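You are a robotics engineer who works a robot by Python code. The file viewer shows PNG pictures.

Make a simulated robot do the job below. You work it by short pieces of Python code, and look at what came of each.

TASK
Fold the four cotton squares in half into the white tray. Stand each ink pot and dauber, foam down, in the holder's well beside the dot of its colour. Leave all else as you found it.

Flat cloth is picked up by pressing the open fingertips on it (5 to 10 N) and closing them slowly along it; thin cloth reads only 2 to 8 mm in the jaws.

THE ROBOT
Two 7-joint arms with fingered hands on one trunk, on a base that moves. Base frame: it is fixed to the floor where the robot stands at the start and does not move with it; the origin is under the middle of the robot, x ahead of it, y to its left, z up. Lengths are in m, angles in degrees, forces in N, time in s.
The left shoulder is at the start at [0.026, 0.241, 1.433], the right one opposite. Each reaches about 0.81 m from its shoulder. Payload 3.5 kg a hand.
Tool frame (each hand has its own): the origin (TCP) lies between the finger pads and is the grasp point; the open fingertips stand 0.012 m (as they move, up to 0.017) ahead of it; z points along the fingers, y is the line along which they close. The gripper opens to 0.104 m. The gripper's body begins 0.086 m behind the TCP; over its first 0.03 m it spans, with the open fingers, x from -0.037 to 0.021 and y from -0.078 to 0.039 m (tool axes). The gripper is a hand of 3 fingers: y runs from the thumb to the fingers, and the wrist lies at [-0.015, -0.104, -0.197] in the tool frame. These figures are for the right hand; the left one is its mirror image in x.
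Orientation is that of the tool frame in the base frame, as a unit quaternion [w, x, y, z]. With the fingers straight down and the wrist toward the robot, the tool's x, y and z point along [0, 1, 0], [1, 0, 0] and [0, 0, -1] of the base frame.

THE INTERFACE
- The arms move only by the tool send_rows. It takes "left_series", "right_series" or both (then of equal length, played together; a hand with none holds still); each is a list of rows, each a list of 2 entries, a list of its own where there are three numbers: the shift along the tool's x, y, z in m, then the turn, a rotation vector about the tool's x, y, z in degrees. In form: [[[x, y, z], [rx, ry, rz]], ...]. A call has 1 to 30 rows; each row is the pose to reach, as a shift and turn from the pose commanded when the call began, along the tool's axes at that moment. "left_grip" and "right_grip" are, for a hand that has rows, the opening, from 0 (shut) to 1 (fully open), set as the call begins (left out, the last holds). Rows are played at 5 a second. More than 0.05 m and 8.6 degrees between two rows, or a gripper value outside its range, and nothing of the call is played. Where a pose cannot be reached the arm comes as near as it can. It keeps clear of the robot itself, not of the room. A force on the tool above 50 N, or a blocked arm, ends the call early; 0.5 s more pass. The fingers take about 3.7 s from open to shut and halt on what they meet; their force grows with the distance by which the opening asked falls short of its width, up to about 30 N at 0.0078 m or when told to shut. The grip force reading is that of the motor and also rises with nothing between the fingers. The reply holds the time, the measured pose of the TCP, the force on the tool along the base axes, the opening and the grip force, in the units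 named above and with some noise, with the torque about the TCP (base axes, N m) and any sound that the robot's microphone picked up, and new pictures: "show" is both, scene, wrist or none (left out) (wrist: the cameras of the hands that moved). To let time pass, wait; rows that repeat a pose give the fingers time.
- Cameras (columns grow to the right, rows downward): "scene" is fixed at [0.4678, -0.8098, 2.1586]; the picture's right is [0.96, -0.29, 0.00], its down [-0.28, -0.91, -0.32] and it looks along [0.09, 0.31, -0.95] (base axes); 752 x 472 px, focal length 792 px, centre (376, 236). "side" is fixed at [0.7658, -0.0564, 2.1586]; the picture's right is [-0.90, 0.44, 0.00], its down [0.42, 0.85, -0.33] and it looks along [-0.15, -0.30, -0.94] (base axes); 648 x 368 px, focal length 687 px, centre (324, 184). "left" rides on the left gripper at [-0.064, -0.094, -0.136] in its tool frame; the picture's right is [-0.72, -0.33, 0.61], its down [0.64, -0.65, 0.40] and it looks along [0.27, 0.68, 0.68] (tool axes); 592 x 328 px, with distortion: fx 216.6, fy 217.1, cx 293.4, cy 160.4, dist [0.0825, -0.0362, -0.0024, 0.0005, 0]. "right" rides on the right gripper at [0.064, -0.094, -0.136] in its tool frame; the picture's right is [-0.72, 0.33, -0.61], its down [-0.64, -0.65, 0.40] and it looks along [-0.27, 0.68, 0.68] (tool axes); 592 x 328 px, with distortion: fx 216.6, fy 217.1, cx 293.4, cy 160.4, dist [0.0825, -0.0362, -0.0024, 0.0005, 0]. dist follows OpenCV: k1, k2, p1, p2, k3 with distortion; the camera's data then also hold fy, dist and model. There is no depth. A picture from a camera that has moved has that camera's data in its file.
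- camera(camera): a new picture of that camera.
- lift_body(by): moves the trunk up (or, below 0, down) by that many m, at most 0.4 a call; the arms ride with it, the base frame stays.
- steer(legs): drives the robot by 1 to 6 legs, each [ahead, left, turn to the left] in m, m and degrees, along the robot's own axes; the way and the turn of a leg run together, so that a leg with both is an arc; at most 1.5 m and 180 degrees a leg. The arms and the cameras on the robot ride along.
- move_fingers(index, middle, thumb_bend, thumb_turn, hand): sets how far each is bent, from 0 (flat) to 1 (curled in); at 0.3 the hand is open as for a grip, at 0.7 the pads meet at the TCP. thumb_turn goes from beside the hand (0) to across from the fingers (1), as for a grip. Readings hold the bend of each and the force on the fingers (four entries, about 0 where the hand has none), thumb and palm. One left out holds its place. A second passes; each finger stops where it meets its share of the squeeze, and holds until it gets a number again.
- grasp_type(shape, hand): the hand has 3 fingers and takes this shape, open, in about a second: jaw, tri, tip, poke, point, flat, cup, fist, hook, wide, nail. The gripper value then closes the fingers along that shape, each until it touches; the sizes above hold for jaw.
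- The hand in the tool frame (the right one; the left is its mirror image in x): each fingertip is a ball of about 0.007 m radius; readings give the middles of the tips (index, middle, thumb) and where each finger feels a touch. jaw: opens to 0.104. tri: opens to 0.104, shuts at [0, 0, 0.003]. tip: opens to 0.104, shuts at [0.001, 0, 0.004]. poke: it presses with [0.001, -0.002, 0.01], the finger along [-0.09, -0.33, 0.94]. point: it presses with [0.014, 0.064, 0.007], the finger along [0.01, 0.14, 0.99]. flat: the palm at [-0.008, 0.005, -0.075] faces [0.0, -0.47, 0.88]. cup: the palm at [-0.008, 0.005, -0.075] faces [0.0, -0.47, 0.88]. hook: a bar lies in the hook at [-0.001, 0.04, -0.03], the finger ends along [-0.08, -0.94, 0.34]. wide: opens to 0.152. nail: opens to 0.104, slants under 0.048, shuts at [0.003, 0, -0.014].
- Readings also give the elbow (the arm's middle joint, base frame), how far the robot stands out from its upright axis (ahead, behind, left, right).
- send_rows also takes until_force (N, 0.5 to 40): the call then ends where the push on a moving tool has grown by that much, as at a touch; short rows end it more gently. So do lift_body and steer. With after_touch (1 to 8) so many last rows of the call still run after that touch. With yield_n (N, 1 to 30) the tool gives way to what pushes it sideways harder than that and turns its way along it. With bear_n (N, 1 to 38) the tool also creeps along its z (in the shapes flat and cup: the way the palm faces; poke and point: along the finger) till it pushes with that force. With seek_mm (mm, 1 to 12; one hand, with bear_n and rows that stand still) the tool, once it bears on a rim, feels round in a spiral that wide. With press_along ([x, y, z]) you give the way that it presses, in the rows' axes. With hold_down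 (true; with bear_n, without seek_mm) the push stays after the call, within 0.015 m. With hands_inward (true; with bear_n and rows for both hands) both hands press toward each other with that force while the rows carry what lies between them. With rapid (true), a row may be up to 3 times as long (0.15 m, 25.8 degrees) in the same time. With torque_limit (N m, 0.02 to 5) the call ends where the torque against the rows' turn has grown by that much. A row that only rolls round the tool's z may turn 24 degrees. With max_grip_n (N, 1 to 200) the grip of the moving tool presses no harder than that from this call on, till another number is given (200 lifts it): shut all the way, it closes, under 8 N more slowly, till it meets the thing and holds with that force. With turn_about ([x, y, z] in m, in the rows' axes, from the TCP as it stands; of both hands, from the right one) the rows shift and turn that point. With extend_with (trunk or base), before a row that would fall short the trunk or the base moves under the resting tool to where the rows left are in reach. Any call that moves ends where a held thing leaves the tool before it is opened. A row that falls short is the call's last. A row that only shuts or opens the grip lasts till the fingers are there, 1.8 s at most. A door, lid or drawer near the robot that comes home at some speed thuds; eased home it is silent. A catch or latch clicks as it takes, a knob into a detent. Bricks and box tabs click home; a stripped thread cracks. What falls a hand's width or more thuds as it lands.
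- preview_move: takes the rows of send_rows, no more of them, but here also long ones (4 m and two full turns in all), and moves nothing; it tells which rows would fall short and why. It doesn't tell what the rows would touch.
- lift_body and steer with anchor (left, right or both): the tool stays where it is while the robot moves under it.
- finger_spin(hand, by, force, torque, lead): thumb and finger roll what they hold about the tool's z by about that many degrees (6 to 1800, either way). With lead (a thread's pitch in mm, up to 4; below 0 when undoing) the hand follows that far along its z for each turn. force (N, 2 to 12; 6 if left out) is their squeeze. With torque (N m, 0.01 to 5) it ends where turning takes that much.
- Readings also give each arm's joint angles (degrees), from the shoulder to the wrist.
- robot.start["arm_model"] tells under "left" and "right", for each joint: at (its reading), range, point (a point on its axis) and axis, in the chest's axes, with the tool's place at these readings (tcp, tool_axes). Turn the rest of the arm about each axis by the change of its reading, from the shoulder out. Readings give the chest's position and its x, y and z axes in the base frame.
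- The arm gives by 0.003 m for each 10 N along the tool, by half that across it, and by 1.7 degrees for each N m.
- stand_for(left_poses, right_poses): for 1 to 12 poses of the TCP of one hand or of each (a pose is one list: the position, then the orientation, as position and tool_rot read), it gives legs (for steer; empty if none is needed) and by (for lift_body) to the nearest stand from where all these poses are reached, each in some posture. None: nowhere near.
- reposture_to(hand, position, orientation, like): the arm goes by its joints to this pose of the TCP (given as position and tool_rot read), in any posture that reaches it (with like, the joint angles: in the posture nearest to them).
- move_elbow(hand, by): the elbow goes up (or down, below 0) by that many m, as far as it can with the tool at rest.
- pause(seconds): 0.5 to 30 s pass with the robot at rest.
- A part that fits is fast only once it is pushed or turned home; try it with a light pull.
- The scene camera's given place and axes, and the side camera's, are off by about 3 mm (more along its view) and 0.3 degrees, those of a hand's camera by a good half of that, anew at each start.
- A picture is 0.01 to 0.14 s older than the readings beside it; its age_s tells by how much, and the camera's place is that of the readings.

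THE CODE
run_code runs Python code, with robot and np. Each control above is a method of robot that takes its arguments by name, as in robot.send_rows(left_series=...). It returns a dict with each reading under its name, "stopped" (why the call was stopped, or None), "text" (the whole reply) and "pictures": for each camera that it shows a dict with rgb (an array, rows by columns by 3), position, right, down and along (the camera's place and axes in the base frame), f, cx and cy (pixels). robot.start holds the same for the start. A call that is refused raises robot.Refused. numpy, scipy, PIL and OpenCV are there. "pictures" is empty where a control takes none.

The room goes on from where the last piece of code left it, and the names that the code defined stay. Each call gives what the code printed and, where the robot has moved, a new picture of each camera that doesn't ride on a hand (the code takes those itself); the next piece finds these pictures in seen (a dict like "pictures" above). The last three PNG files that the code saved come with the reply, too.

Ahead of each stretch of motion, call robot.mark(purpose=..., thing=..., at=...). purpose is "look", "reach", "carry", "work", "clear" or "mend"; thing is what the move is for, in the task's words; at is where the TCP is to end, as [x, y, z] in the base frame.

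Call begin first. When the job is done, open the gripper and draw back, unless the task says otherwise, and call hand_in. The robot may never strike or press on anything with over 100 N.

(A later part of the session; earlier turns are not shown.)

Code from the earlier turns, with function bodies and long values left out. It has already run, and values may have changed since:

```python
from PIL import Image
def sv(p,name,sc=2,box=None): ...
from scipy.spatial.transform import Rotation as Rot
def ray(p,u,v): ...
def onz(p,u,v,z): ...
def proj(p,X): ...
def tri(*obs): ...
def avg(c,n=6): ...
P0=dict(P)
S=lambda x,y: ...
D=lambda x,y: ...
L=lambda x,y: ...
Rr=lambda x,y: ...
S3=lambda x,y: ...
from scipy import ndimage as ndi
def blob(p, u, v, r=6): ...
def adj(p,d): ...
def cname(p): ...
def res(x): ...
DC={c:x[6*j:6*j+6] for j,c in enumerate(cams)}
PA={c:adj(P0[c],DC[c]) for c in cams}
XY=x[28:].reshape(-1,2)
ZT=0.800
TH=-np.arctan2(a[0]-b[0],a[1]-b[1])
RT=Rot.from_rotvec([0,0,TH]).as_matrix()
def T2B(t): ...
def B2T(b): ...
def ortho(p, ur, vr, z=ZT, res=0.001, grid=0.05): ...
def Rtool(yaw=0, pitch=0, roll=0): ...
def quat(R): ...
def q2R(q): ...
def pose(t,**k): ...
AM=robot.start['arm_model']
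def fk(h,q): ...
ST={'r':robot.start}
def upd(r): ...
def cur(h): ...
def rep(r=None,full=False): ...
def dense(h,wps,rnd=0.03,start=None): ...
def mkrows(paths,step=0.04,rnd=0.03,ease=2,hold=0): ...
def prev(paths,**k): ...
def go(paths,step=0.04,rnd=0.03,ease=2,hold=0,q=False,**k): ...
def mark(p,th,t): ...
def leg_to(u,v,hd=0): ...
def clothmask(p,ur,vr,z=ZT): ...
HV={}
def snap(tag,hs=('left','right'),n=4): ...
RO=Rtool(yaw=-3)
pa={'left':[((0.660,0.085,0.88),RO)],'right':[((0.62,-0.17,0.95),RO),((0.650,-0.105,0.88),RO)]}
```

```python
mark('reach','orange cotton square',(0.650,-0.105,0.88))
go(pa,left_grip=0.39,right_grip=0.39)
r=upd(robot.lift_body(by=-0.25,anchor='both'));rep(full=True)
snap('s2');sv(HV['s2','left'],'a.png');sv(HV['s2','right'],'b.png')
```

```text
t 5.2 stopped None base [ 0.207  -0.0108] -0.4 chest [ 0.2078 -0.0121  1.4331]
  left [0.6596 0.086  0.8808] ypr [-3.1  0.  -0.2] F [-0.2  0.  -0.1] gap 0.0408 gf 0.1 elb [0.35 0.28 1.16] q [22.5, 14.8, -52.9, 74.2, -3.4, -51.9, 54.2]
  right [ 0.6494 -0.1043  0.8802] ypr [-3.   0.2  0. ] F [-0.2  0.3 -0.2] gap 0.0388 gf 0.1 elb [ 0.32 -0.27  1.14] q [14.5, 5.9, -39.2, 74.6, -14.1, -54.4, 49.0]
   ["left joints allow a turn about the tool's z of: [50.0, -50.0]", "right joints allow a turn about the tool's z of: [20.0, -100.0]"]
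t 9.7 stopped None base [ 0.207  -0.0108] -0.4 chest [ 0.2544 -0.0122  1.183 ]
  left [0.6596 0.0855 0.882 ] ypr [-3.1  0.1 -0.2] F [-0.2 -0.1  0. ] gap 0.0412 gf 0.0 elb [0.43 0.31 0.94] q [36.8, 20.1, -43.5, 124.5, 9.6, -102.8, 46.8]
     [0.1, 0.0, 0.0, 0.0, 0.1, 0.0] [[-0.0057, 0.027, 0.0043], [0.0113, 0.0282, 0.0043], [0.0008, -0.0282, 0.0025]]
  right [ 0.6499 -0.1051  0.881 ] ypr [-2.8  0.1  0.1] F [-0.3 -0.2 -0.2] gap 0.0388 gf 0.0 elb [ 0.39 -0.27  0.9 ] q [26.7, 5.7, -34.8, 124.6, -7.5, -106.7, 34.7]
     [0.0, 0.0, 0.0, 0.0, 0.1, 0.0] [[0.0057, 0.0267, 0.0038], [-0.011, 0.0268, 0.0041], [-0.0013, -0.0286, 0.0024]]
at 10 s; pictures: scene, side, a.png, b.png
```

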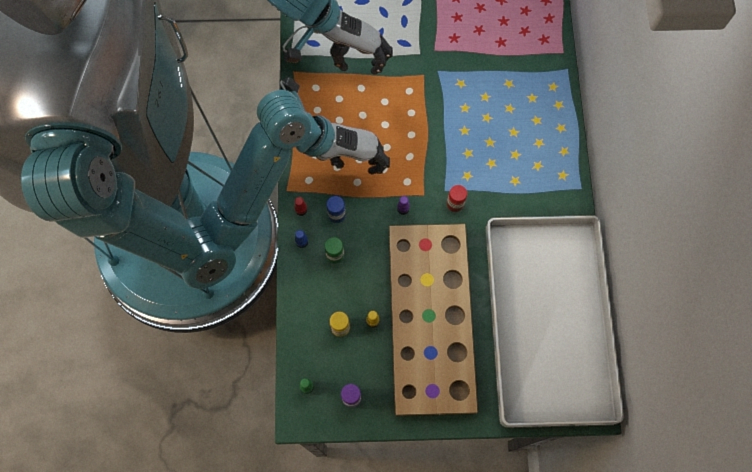

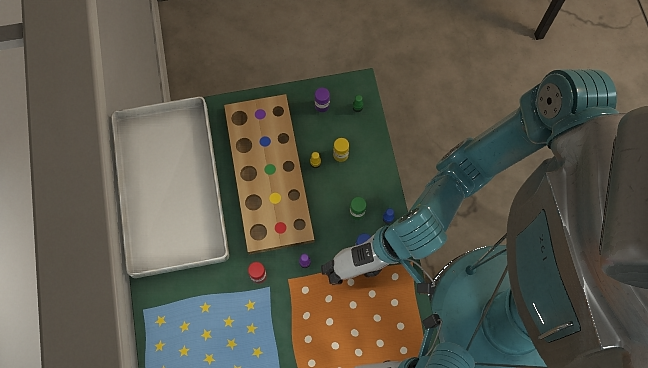

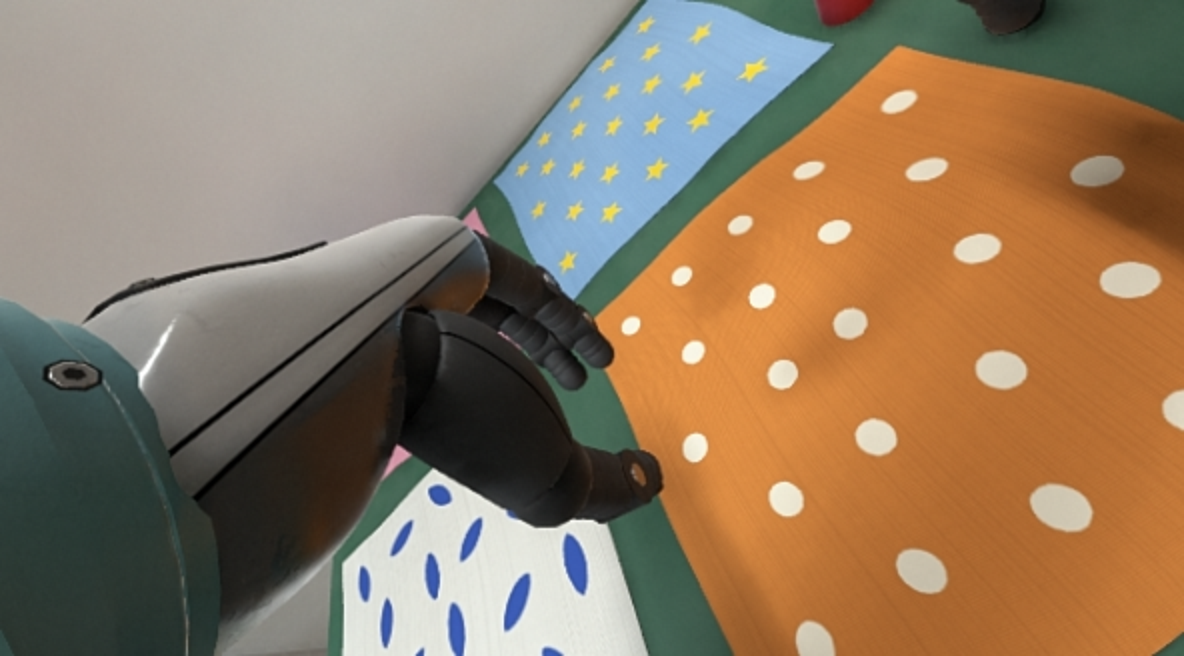

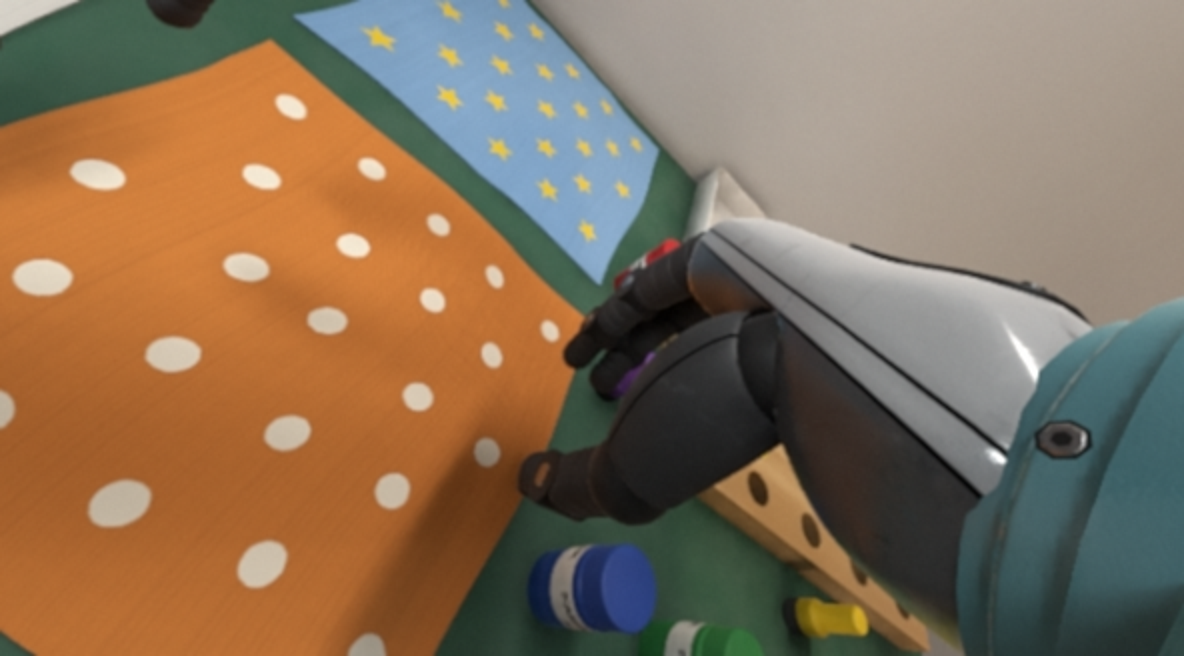

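```python
def hadj(p,h): # the hand camera's mounting error, carried along with the camera
    A0=np.array([P0[h][k] for k in('right','down','along')]).T;A=np.array([p[k] for k in('right','down','along')]).T
    Q=A@A0.T;return adj(p,np.r_[Q@DC[h][:3],Q@DC[h][3:]])
for h in('left','right'):
    p=hadj(HV['s2',h],h);e=[]
    for i in range(23):
        X=np.r_[XY[i],ZT];q=proj(p,X)
        if not(10<q[0]<580 and 10<q[1]<318): continue
        b=blob(p,*q,9)
        if b is not None and np.hypot(*(b-q))<6: e.append(B2T(onz(p,*b,ZT)-X)[:2])
    print(h,len(e),np.median(e,0),np.std(e,0))
RP=Rtool(pitch=15)
prev({'left':[((0.66,0.085,0.93),RO),((0.72,0.085,0.97),RP)],'right':[((0.65,-0.105,0.93),RO),((0.72,-0.105,0.97),RP)]})
print(ST['r']['text'])
```

```text
left 18 [-0.0003  0.0001] [0.0002 0.0001]
right 18 [-0.0011 -0.0005] [0.0003 0.0004]
every row is in reach
left fingertips at the last pose, as now bent (base frame): [[0.742, -0.119, 0.972], [0.747, -0.103, 0.972], [0.692, -0.1, 0.959]]
right fingertips at the last pose, as now bent (base frame): [[0.695, -0.291, 0.972], [0.691, -0.307, 0.972], [0.642, -0.283, 0.959]]
t: 9.7
left_position: [0.659, -0.0898, 0.882]
left_tool_rot: [0.002, 0.81, 0.586, -0.001]
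left_force: [-0.2, -0.1, 0.0]
left_moment: [0.01, -0.03, 0.02]
left_finger_gap: 0.0412
left_grip_force: 0.0
left_shape: jaw
left_bend: [0.55, 0.54, 0.54, 1.0]
left_finger forces: [0.1, 0.0, 0.0, 0.0, 0.1, 0.0]
left_fingertips: [[-0.0057, 0.027, 0.0043], [0.0113, 0.0282, 0.0043], [0.0008, -0.0282, 0.0025]]
left_joint angles: [36.8, 20.1, -43.5, 124.5, 9.6, -102.8, 46.8]
left_elbow: [0.499, 0.188, 0.935]
right_position: [0.5998, -0.2713, 0.881]
right_tool_rot: [0.0, 0.809, 0.588, 0.001]
right_force: [-0.3, -0.1, -0.2]
right_moment: [0.02, -0.06, 0.0]
right_finger_gap: 0.0388
right_grip_force: 0.0
right_shape: jaw
right_bend: [0.54, 0.54, 0.55, 1.0]
right_finger forces: [0.0, 0.0, 0.0, 0.0, 0.1, 0.0]
right_fingertips: [[0.0057, 0.0267, 0.0038], [-0.011, 0.0268, 0.0041], [-0.0013, -0.0286, 0.0024]]
right_joint angles: [26.7, 5.7, -34.8, 124.6, -7.5, -106.7, 34.7]
right_elbow: [0.307, -0.36, 0.901]
trunk travel left (down, up): [-0.277, 0.477]
robot x, y, heading: [0.197, -0.0645, -15.5]
stands out: [0.52, 0.24, 0.4, 0.32]
chest position: [0.2424, -0.0783, 1.183]
chest axes: [[0.9533, -0.2643, -0.1462], [0.2672, 0.9637, 0.0], [0.1409, -0.0391, 0.9893]]
at 10 s; pictures: scene, side
```

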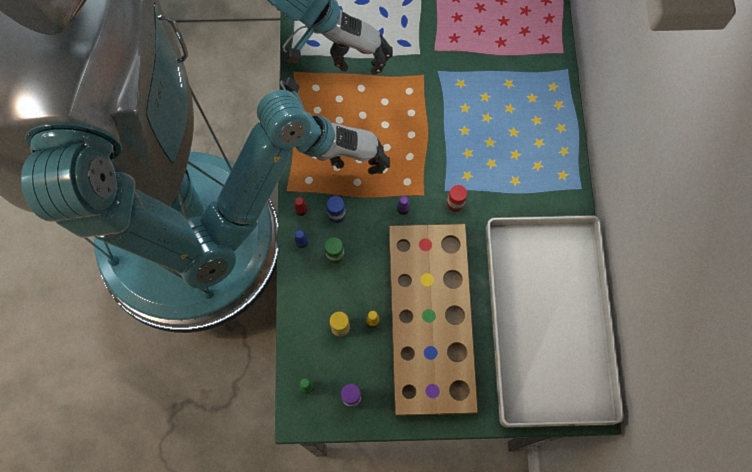

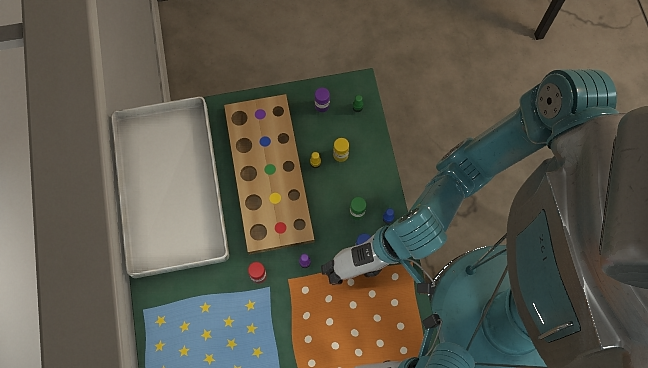

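```python
Z0=[[0,0,0],[0,0,0]]
mark('reach','orange cotton square',(0.650,-0.105,0.81))
go({'left':[((0.660,0.085,0.817),RO)],'right':[((0.651,-0.105,0.817),RO)]},step=0.025,ease=1)
r=upd(robot.send_rows(left_series=[Z0]*3,right_series=[Z0]*3,bear_n=7));rep(full=True)
```

```text
t 10.8 stopped None base [ 0.207  -0.0108] -0.4 chest [ 0.2549 -0.0122  1.1827]
  left [0.6599 0.0851 0.8155] ypr [-3.1  0.1  0.3] F [-0.3  0.3  0.9] gap 0.0412 gf 0.1 elb [0.4  0.32 0.92] q [30.7, 21.9, -46.9, 117.9, 4.3, -90.9, 48.4]
  right [ 0.6509 -0.1045  0.8167] ypr [-3.4  0.1  0.1] F [-0.5  0.4  0.1] gap 0.0388 gf 0.0 elb [ 0.38 -0.3   0.9 ] q [24.4, 13.3, -41.6, 118.1, -5.7, -94.9, 45.1]
   ["left joints allow a turn about the tool's z of: [230.0, -50.0]", "right joints allow a turn about the tool's z of: [50.0, -240.0]"]
t 11.6 stopped None base [ 0.207  -0.0108] -0.4 chest [ 0.2537 -0.0122  1.1831]
  left [0.66   0.0851 0.8118] ypr [-3.   0.4  0.3] F [-0.1  0.6  9.1] gap 0.0412 gf 0.1 elb [0.4  0.32 0.92] q [30.2, 22.0, -47.0, 117.3, 3.9, -89.8, 48.5]
     [0.1, 0.0, 0.1, 0.0, 0.0, 0.1] [[-0.0057, 0.027, 0.0043], [0.0113, 0.0282, 0.0043], [-0.0006, -0.0281, 0.0032]]
  right [ 0.6511 -0.1048  0.8131] ypr [-3.4  0.2  0.1] F [-0.4 -0.9  7.8] gap 0.04 gf 0.2 elb [ 0.37 -0.3   0.9 ] q [24.1, 13.4, -41.6, 117.5, -5.9, -94.0, 45.3]
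     [0.0, 0.1, 0.1, 0.0, 0.0, 0.1] [[0.0057, 0.0267, 0.0038], [-0.011, 0.0268, 0.0041], [-0.0017, -0.0294, 0.0025]]
   ["left joints allow a turn about the tool's z of: [230.0, -60.0]", "right joints allow a turn about the tool's z of: [50.0, -240.0]"]
at 12 s; pictures: scene, side
```

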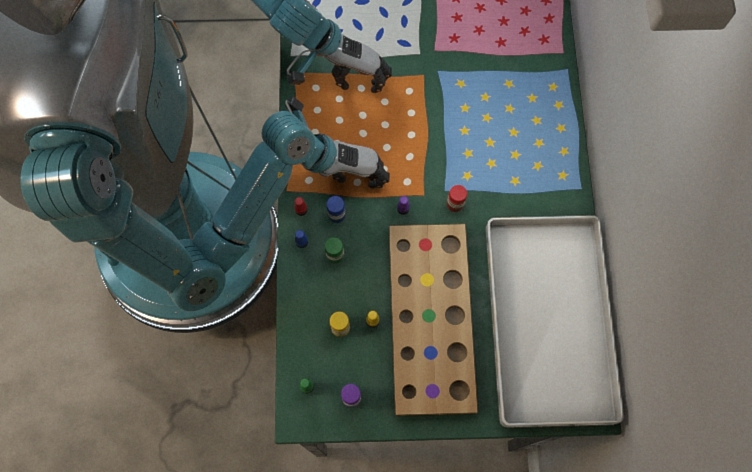

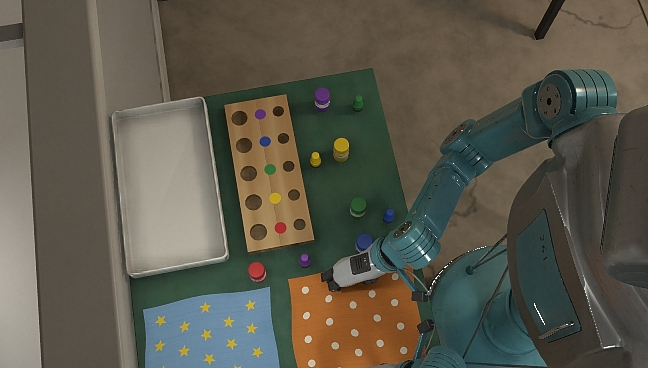

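```python
mark('work','orange cotton square',(0.650,-0.105,0.812))
r=upd(robot.send_rows(left_series=[Z0]*9,right_series=[Z0]*9,bear_n=7,left_grip=0,right_grip=0));rep(full=True)
snap('s3',n=2);sv(HV['s3','left'],'a.png');sv(HV['s3','right'],'b.png')
```

```text
t 13.9 stopped stopped in row 1 (right hand): the held thing left the tool; the commanded pose is now the measured one base [ 0.2069 -0.0108] -0.4 chest [ 0.2542 -0.0123  1.1828]
  left [0.6598 0.0849 0.8118] ypr [-3.1  0.1  0.3] F [-0.  -0.2 -0.1] gap 0.0116 gf 30.3 elb [0.4  0.32 0.92] q [30.3, 21.9, -47.0, 117.4, 4.0, -90.1, 48.4]
     [0.0, 0.0, 0.1, 0.1, 0.0, 0.0] [[-0.0062, 0.0092, 0.0014], [0.0089, 0.0009, 0.0006], [-0.0026, -0.0041, -0.002]]
  right [ 0.6523 -0.1054  0.8128] ypr [-3.4  0.2  0.1] F [-1.5 -0.8  8.2] gap 0.0 gf 0.1 elb [ 0.37 -0.3   0.9 ] q [24.1, 13.5, -41.5, 117.5, -5.9, -93.8, 45.1]
     [0.0, 0.0, 0.0, 0.0, 0.0, 0.1] [[0.006, 0.0024, 0.0037], [-0.0105, 0.0088, 0.0039], [-0.0015, -0.0072, 0.0032]]
   ["left joints allow a turn about the tool's z of: [230.0, -60.0]", "right joints allow a turn about the tool's z of: [50.0, -240.0]", 'stopped in row 1 (right hand): the held thing left the tool; the commanded pose is now the measured one']
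at 15 s; pictures: scene, side, a.png, b.png
```

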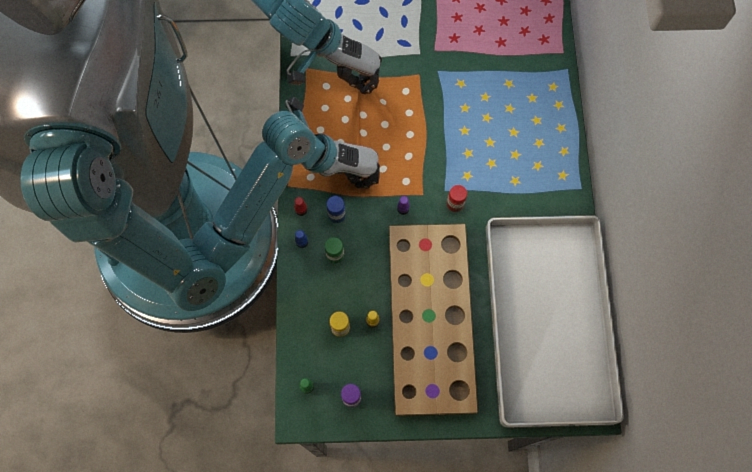

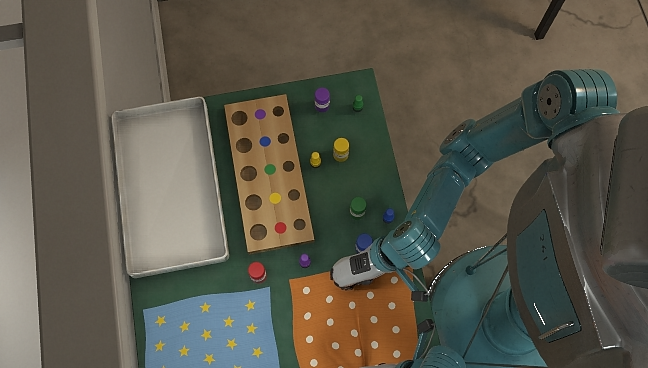

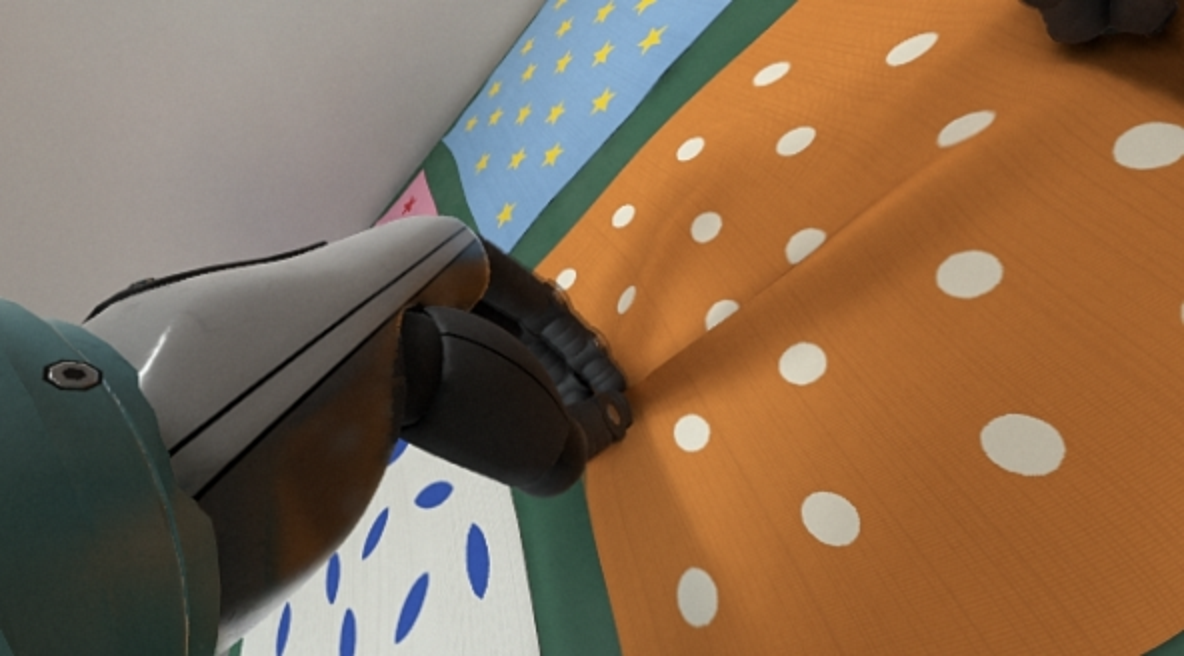

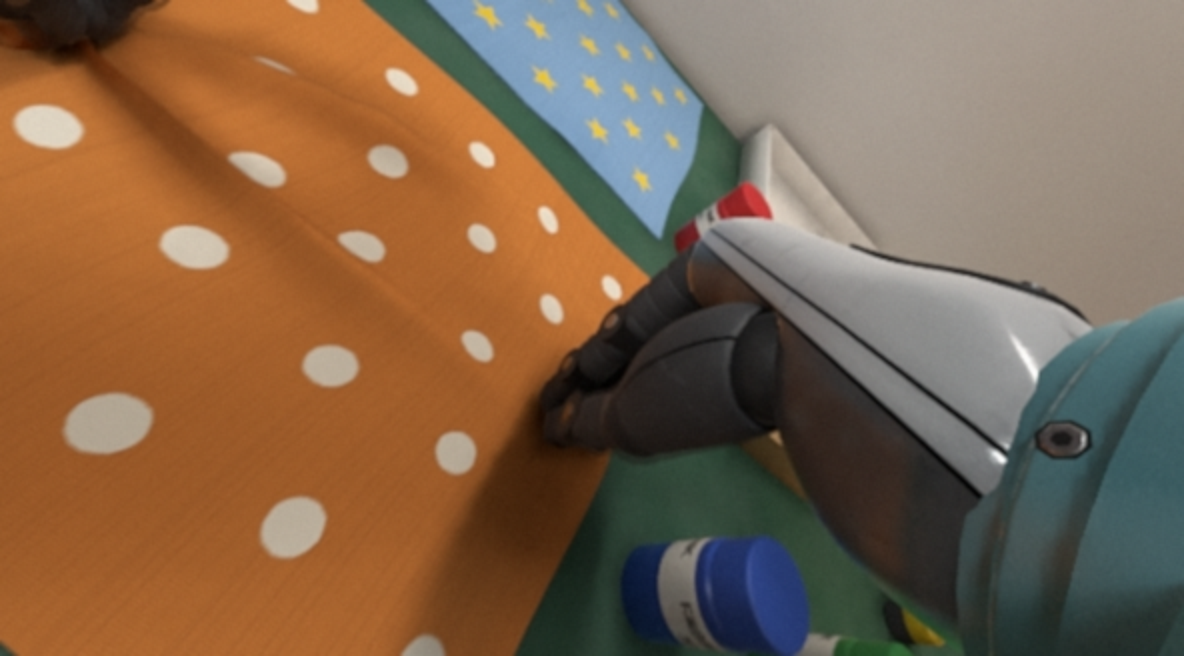

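```python
r=robot.camera(camera='left');upd(r);rep(full=True)
snap('s3',n=4);sv(HV['s3','left'],'a.png',6,(230,110,400,280));sv(HV['s3','right'],'b.png',6,(200,110,370,280))
def SC(n=4): return adj(avg('scene',n),DC['scene'])
def SD(n=4): return adj(avg('side',n),DC['side'])
Image.fromarray(np.hstack([ortho(PA['scene'],(0.5,0.82),(-0.2,0.16),res=0.0005),ortho(SC(),(0.5,0.82),(-0.2,0.16),res=0.0005)])).save('c.png')
```

```text
Traceback (most recent call last):
  File "code16", line 2, in <module>
    r=robot.camera(camera='left');upd(r);rep(full=True)
                                         ~~~^^^^^^^^^^^
  File "code9", line 22, in rep
    print('t',r['t'],'stopped',r['stopped'],'base',B2T(list(r['robot x, y, heading'][:2])+[0])[:2],round(r['robot x, y, heading'][2]-np.degrees(TH),1),'chest',B2T(r['chest position']))
              ~^^^^^
KeyError: 't'
at 15 s; pictures: none, as the robot has not moved
```

```python
print({k:v for k,v in r.items() if k!='pictures'})
snap('s3',n=4);sv(HV['s3','left'],'a.png',6,(230,110,400,280));sv(HV['s3','right'],'b.png',6,(200,110,370,280))
def SC(n=4): return adj(avg('scene',n),DC['scene'])
def SD(n=4): return adj(avg('side',n),DC['side'])
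Image.fromarray(np.hstack([ortho(PA['scene'],(0.5,0.82),(-0.2,0.16),res=0.0005),ortho(SC(),(0.5,0.82),(-0.2,0.16),res=0.0005)])).save('c.png')
```

```text
{'stopped': None, 'text': 'taken', 'taken': ''}
at 15 s; pictures: a.png, b.png, c.png
```

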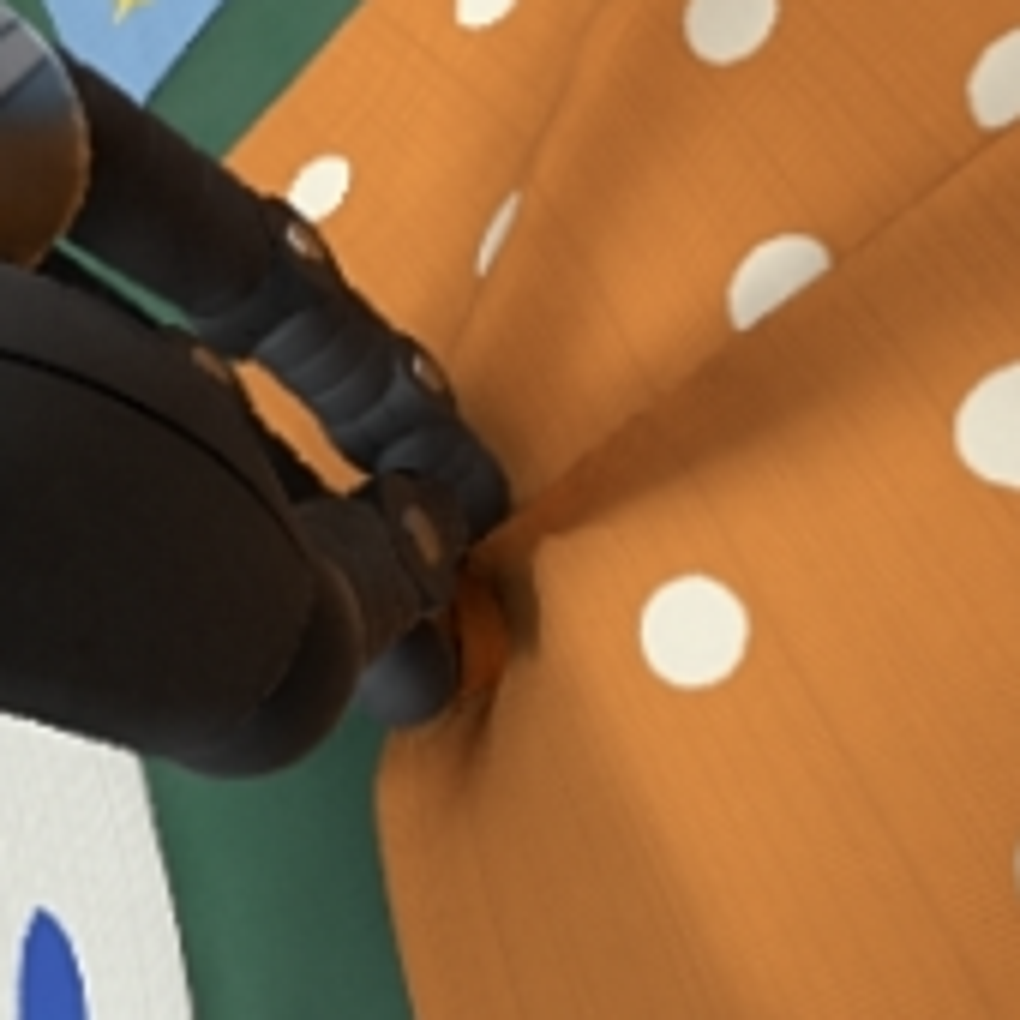

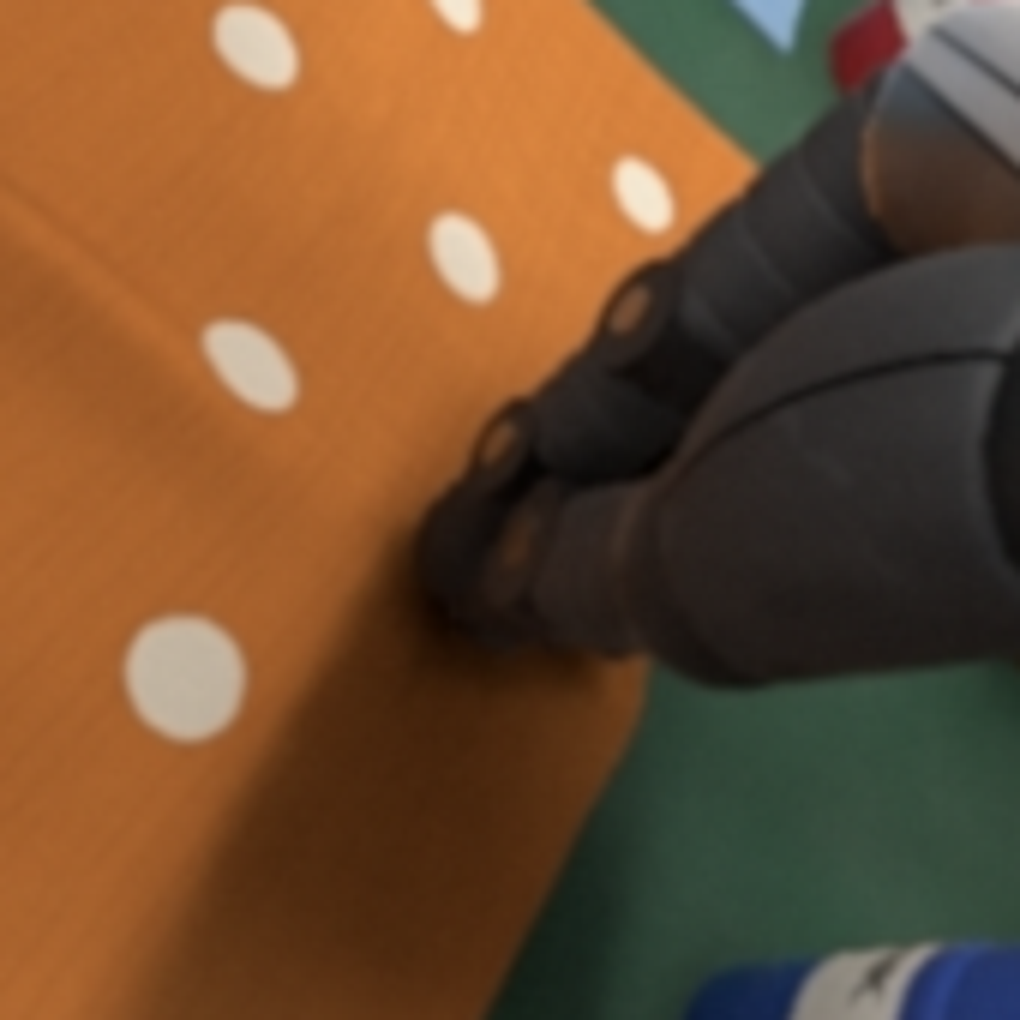

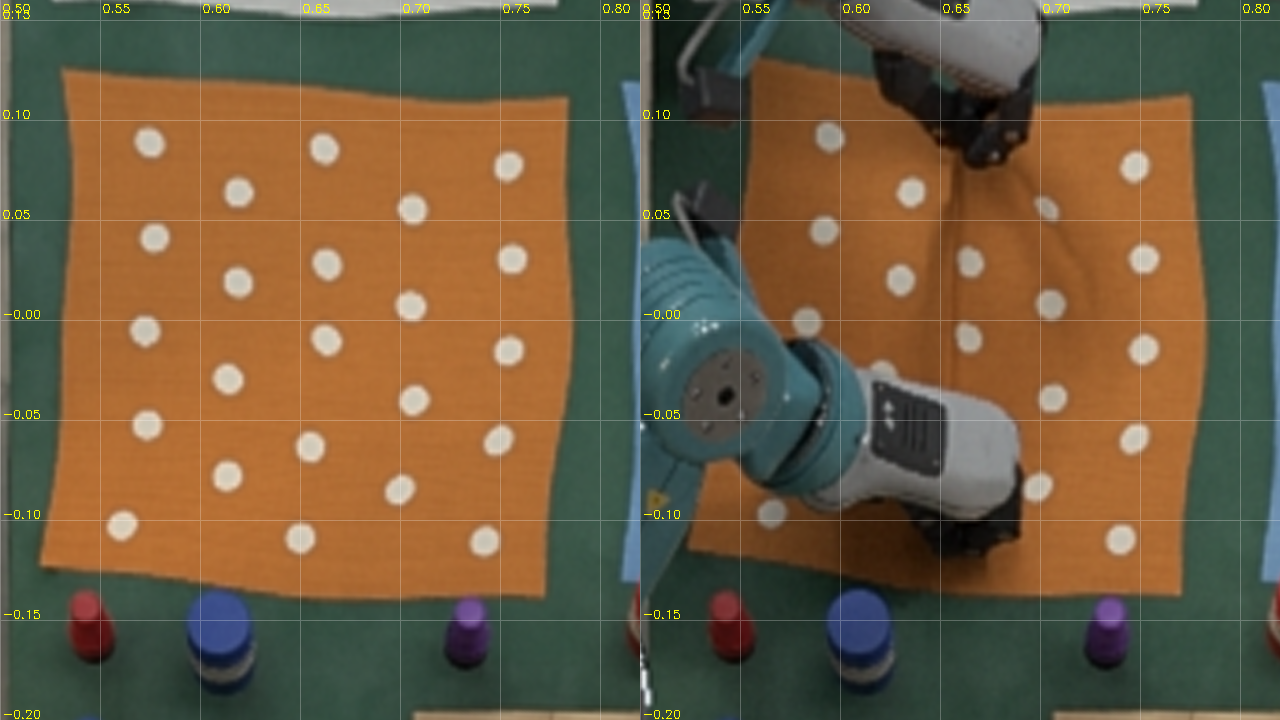

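```python
r=upd(robot.pause(seconds=0.5));print(r['text'])
```

```text
t: 15.4
left_position: [0.6591, -0.0903, 0.8119]
left_tool_rot: [-0.001, 0.81, 0.586, 0.003]
left_force: [-0.3, -0.4, 0.4]
left_mean force: [-0.32, -0.22, 0.4]
left_moment: [0.04, -0.04, 0.03]
left_finger_gap: 0.0
left_grip_force: 30.1
left_shape: jaw
left_bend: [0.7, 0.75, 0.72, 1.0]
left_finger forces: [0.0, 0.1, 0.0, 0.0, 0.0, 0.1]
left_fingertips: [[-0.0064, 0.0088, 0.0032], [0.0104, -0.0113, -0.0025], [0.0003, 0.0052, -0.0031]]
left_joint angles: [30.3, 21.9, -47.0, 117.4, 4.0, -90.1, 48.4]
left_elbow: [0.472, 0.204, 0.92]
right_position: [0.6015, -0.2709, 0.8126]
right_tool_rot: [0.0, 0.812, 0.584, 0.001]
right_force: [-2.1, 1.8, 6.4]
right_mean force: [-2.09, 1.96, 6.61]
right_moment: [0.03, 0.07, 0.02]
right_finger_gap: 0.0
right_grip_force: 30.1
right_shape: jaw
right_bend: [0.71, 0.71, 0.7, 1.0]
right_finger forces: [0.0, 0.0, 0.0, 0.0, 0.0, 0.0]
right_fingertips: [[0.0059, -0.0015, 0.0034], [-0.0108, 0.0007, 0.004], [-0.0012, -0.0014, 0.0032]]
right_joint angles: [24.1, 13.3, -41.5, 117.4, -5.9, -94.0, 45.2]
right_elbow: [0.281, -0.392, 0.899]
trunk travel left (down, up): [-0.277, 0.477]
robot x, y, heading: [0.197, -0.0645, -15.5]
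stands out: [0.5, 0.24, 0.4, 0.36]
chest position: [0.2422, -0.0781, 1.1828]
chest axes: [[0.9533, -0.2643, -0.1461], [0.2671, 0.9637, -0.0002], [0.1408, -0.0389, 0.9893]]
at 15 s; pictures: scene, side
```

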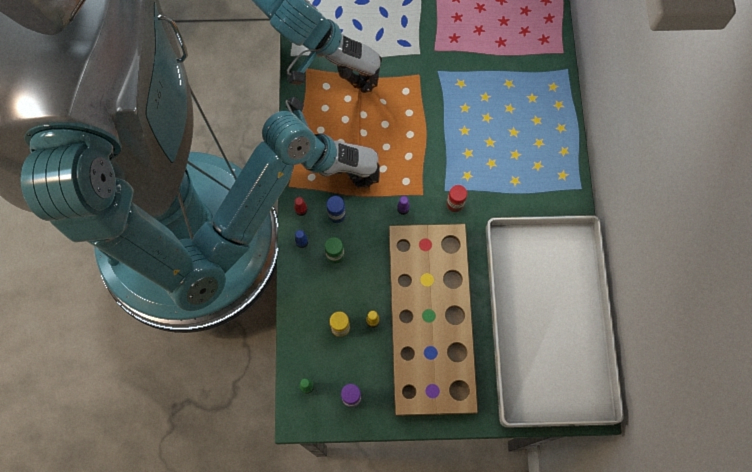

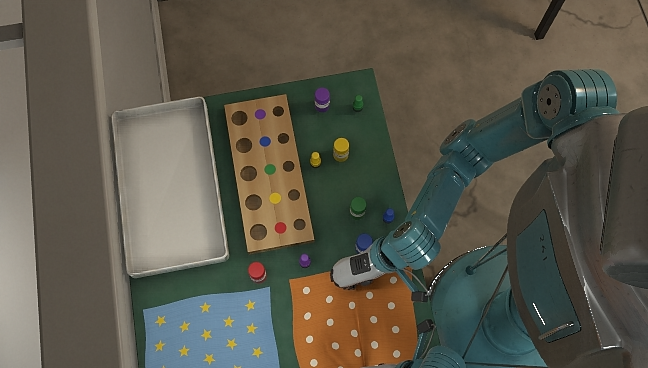

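```python
mark('mend','orange cotton square',(0.649,-0.103,0.812))
go({'right':[((0.649,-0.103,0.820),RO)]},ease=0,hold=8,right_grip=0.58,q=True);rep(full=True)
r=upd(robot.send_rows(right_series=[Z0]*4,bear_n=8));rep(full=True)
snap('s4',['right'],n=2);sv(HV['s4','right'],'a.png',4,(150,90,400,300))
```

```text
t 17.3 stopped None base [ 0.207  -0.0108] -0.4 chest [ 0.2549 -0.0122  1.1827]
  left [0.6602 0.0849 0.8117] ypr [-3.1  0.   0.3] F [-0.6  0.   0.7] gap 0.0 gf 29.6 elb [0.4  0.32 0.92] q [30.3, 21.9, -47.0, 117.4, 4.0, -90.1, 48.4]
     [0.0, 0.1, 0.0, 0.0, 0.0, 0.0] [[-0.0064, 0.0088, 0.0032], [0.0104, -0.0113, -0.0025], [0.0003, 0.0052, -0.0031]]
  right [ 0.6498 -0.104   0.8172] ypr [-2.8 -0.   0. ] F [-0.2 -0.5 -0.1] gap 0.0596 gf 0.0 elb [ 0.37 -0.3   0.9 ] q [24.3, 13.3, -41.5, 118.4, -5.6, -95.0, 44.6]
     [0.0, 0.0, 0.0, 0.0, 0.0, 0.0] [[0.0061, 0.0372, 0.0034], [-0.0105, 0.0366, 0.004], [-0.0004, -0.0378, 0.0025]]
   ["right joints allow a turn about the tool's z of: [50.0, -240.0]"]
t 18.4 stopped None base [ 0.207  -0.0108] -0.4 chest [ 0.2543 -0.0123  1.1829]
  left [0.6599 0.085  0.8116] ypr [-3.1  0.1  0.3] F [-0.3  0.   0.8] gap 0.0 gf 29.9 elb [0.4  0.32 0.92] q [30.3, 21.9, -47.0, 117.4, 4.0, -90.1, 48.4]
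     [0.0, 0.1, 0.0, 0.0, 0.1, 0.0] [[-0.0064, 0.0088, 0.0032], [0.0104, -0.0113, -0.0025], [0.0003, 0.0052, -0.0031]]
  right [ 0.65   -0.1038  0.8128] ypr [-2.8  0.2  0.1] F [ 0.2 -1.   9.6] gap 0.06 gf 0.1 elb [ 0.37 -0.31  0.9 ] q [23.8, 13.4, -41.6, 117.8, -6.0, -93.9, 44.9]
     [0.0, 0.0, 0.0, 0.1, 0.0, 0.0] [[0.0061, 0.0372, 0.0034], [-0.0105, 0.0366, 0.004], [-0.0004, -0.0378, 0.0025]]
   ["right joints allow a turn about the tool's z of: [50.0, -240.0]"]
at 18 s; pictures: scene, side, a.png
```

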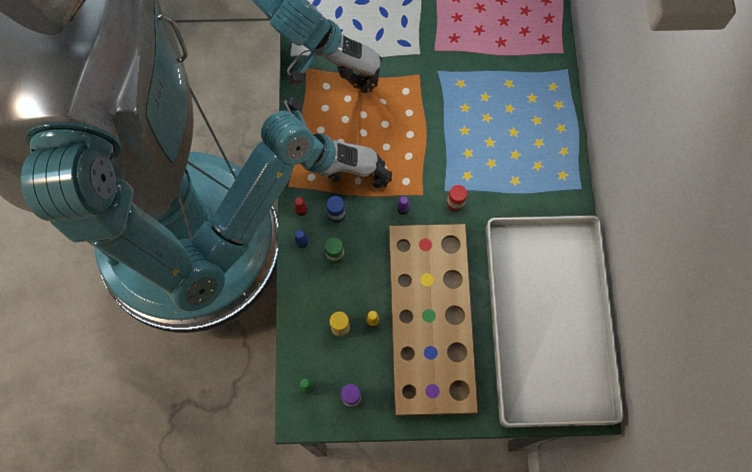

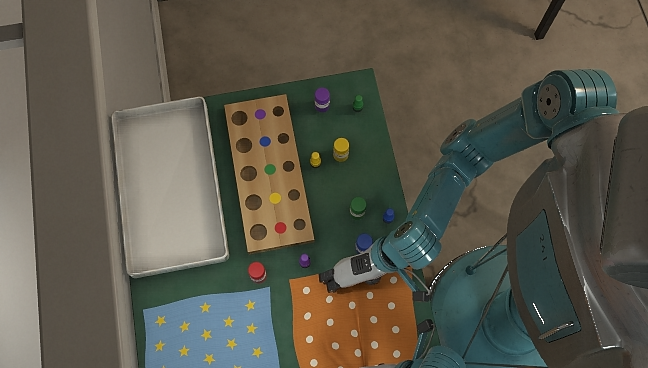

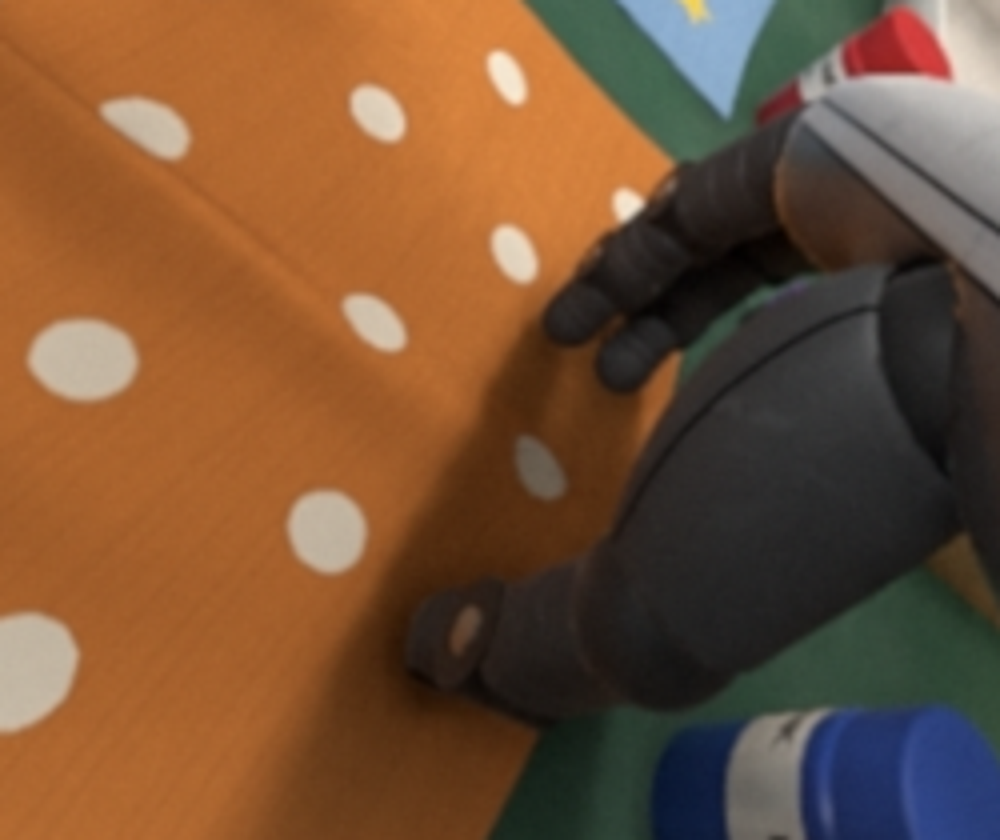

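```python
mark('work','orange cotton square',(0.649,-0.103,0.812))
r=upd(robot.send_rows(right_series=[Z0]*1,bear_n=8,right_grip=0.22,max_grip_n=7));rep(full=True)
snap('s4',['right'],n=2);sv(HV['s4','right'],'a.png',4,(150,90,400,300))
```

```text
t 20.0 stopped None base [ 0.207  -0.0108] -0.4 chest [ 0.2547 -0.0122  1.1827]
  left [0.6601 0.085  0.8118] ypr [-3.1  0.1  0.3] F [-0.7 -0.2  0.2] gap 0.0 gf 30.0 elb [0.4  0.32 0.92] q [30.3, 21.9, -47.0, 117.4, 4.0, -90.1, 48.4]
     [0.0, 0.1, 0.1, 0.0, 0.1, 0.0] [[-0.0064, 0.0088, 0.0032], [0.0104, -0.0113, -0.0025], [0.0003, 0.0052, -0.0031]]
  right [ 0.6509 -0.104   0.8121] ypr [-2.7  0.3  0.1] F [ 1.  -0.   3.7] gap 0.0316 gf 6.9 elb [ 0.37 -0.31  0.9 ] q [23.8, 13.5, -41.6, 117.7, -6.0, -93.6, 44.8]
     [0.0, 0.0, 0.0, 0.0, 0.1, 0.1] [[0.0056, 0.0137, 0.0023], [-0.0108, 0.0284, 0.0037], [0.0014, -0.0173, 0.0016]]
   ["right joints allow a turn about the tool's z of: [50.0, -240.0]"]
at 20 s; pictures: scene, side, a.png
```

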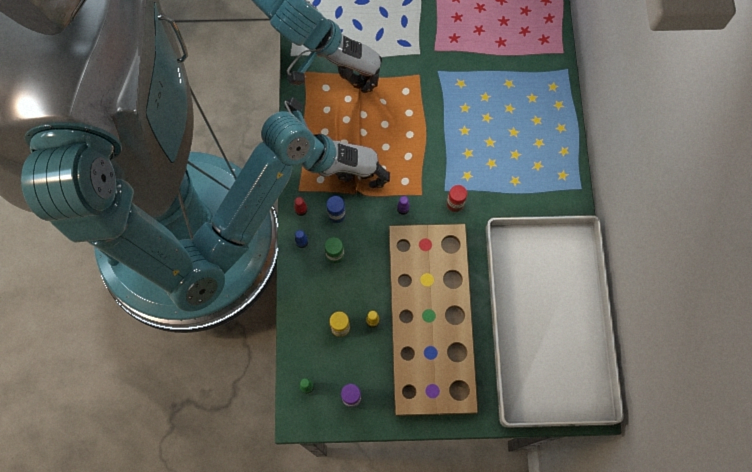

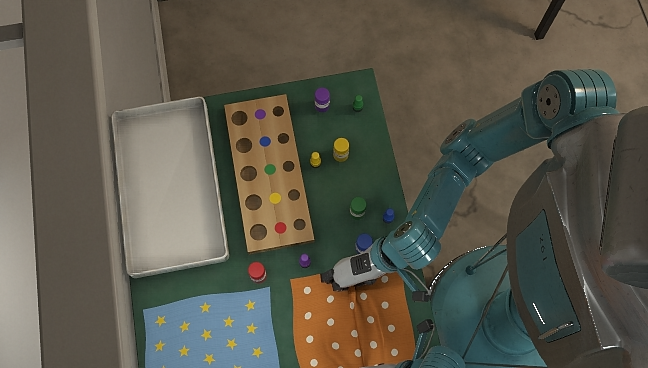

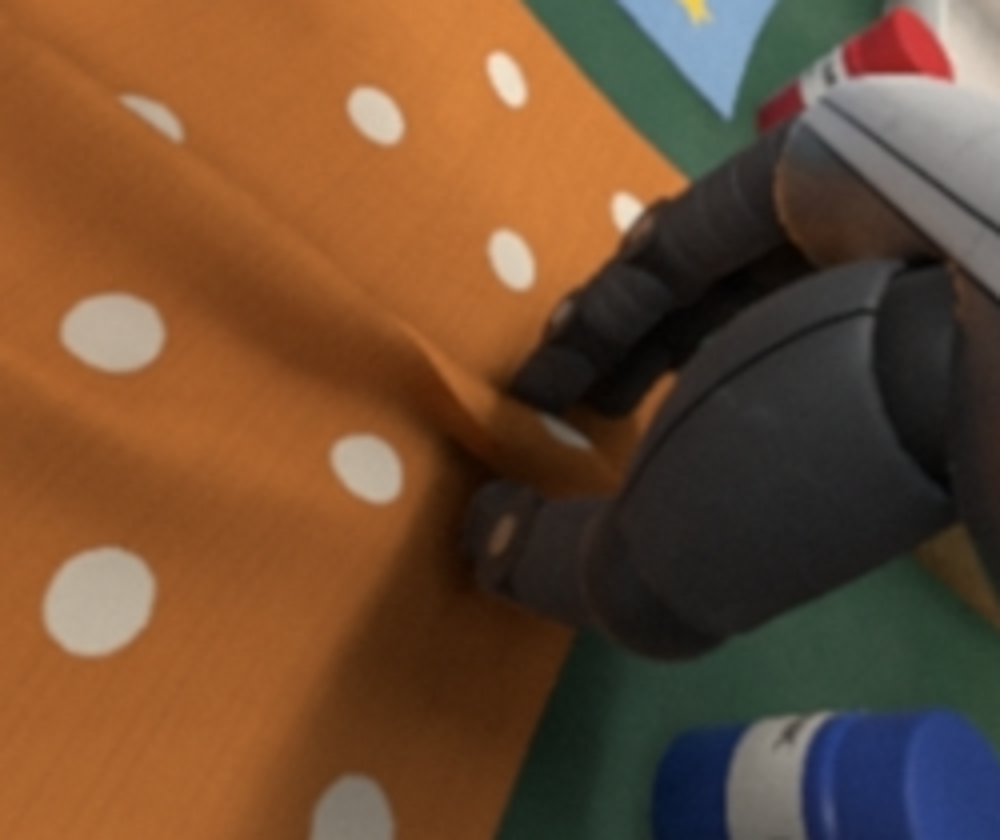

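```python
r=upd(robot.send_rows(right_series=[Z0]*1,right_grip=0.0,max_grip_n=14));rep(full=True)
r=upd(robot.pause(seconds=0.5));rep(full=True)
snap('s4',['right'],n=2);sv(HV['s4','right'],'a.png',4,(150,90,400,300))
Image.fromarray(np.hstack([ortho(PA['scene'],(0.5,0.82),(-0.2,0.16),res=0.0005),ortho(SC(),(0.5,0.82),(-0.2,0.16),res=0.0005)])).save('c.png')
```

```text
t 20.9 stopped None base [ 0.207  -0.0108] -0.4 chest [ 0.2549 -0.0122  1.1827]
  left [0.6601 0.085  0.8116] ypr [-3.1  0.   0.3] F [-0.4  0.2  0.1] gap 0.0 gf 29.5 elb [0.4  0.32 0.92] q [30.3, 21.9, -47.0, 117.4, 4.0, -90.1, 48.4]
     [0.1, 0.0, 0.0, 0.0, 0.1, 0.0] [[-0.0064, 0.0088, 0.0032], [0.0104, -0.0113, -0.0025], [0.0003, 0.0052, -0.0031]]
  right [ 0.6504 -0.1044  0.8112] ypr [-2.8  0.2  0. ] F [ 1.7 -0.4  2.2] gap 0.02 gf 14.2 elb [ 0.37 -0.31  0.9 ] q [23.7, 13.5, -41.6, 117.7, -6.0, -93.6, 44.9]
     [0.0, 0.0, 0.0, 0.1, 0.0, 0.0] [[0.0064, 0.0073, 0.0013], [-0.0114, 0.02, 0.0016], [0.0012, -0.0069, -0.0008]]
   ["right joints allow a turn about the tool's z of: [50.0, -240.0]"]
t 21.5 stopped None base [ 0.207  -0.0109] -0.4 chest [ 0.2547 -0.0124  1.1828]
  left [0.6601 0.0848 0.8117] ypr [-3.1  0.1  0.3] F [-0.5  0.3  0. ] gap 0.0 gf 29.6 elb [0.4  0.32 0.92] q [30.3, 21.9, -47.0, 117.4, 4.0, -90.1, 48.4]
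     [0.0, 0.1, 0.1, 0.0, 0.1, 0.0] [[-0.0064, 0.0088, 0.0032], [0.0104, -0.0113, -0.0025], [0.0003, 0.0052, -0.0031]]
  right [ 0.6503 -0.1049  0.8117] ypr [-2.8  0.2  0. ] F [ 1.1 -1.9  3.8] gap 0.0136 gf 14.0 elb [ 0.37 -0.31  0.9 ] q [23.8, 13.5, -41.6, 117.7, -6.0, -93.7, 44.8]
     [0.0, 0.0, 0.0, 0.0, 0.0, 0.0] [[0.0063, 0.0067, 0.0023], [-0.0104, 0.0141, 0.0019], [0.0015, -0.007, 0.0007]]
at 22 s; pictures: scene, side, a.png, c.png
```

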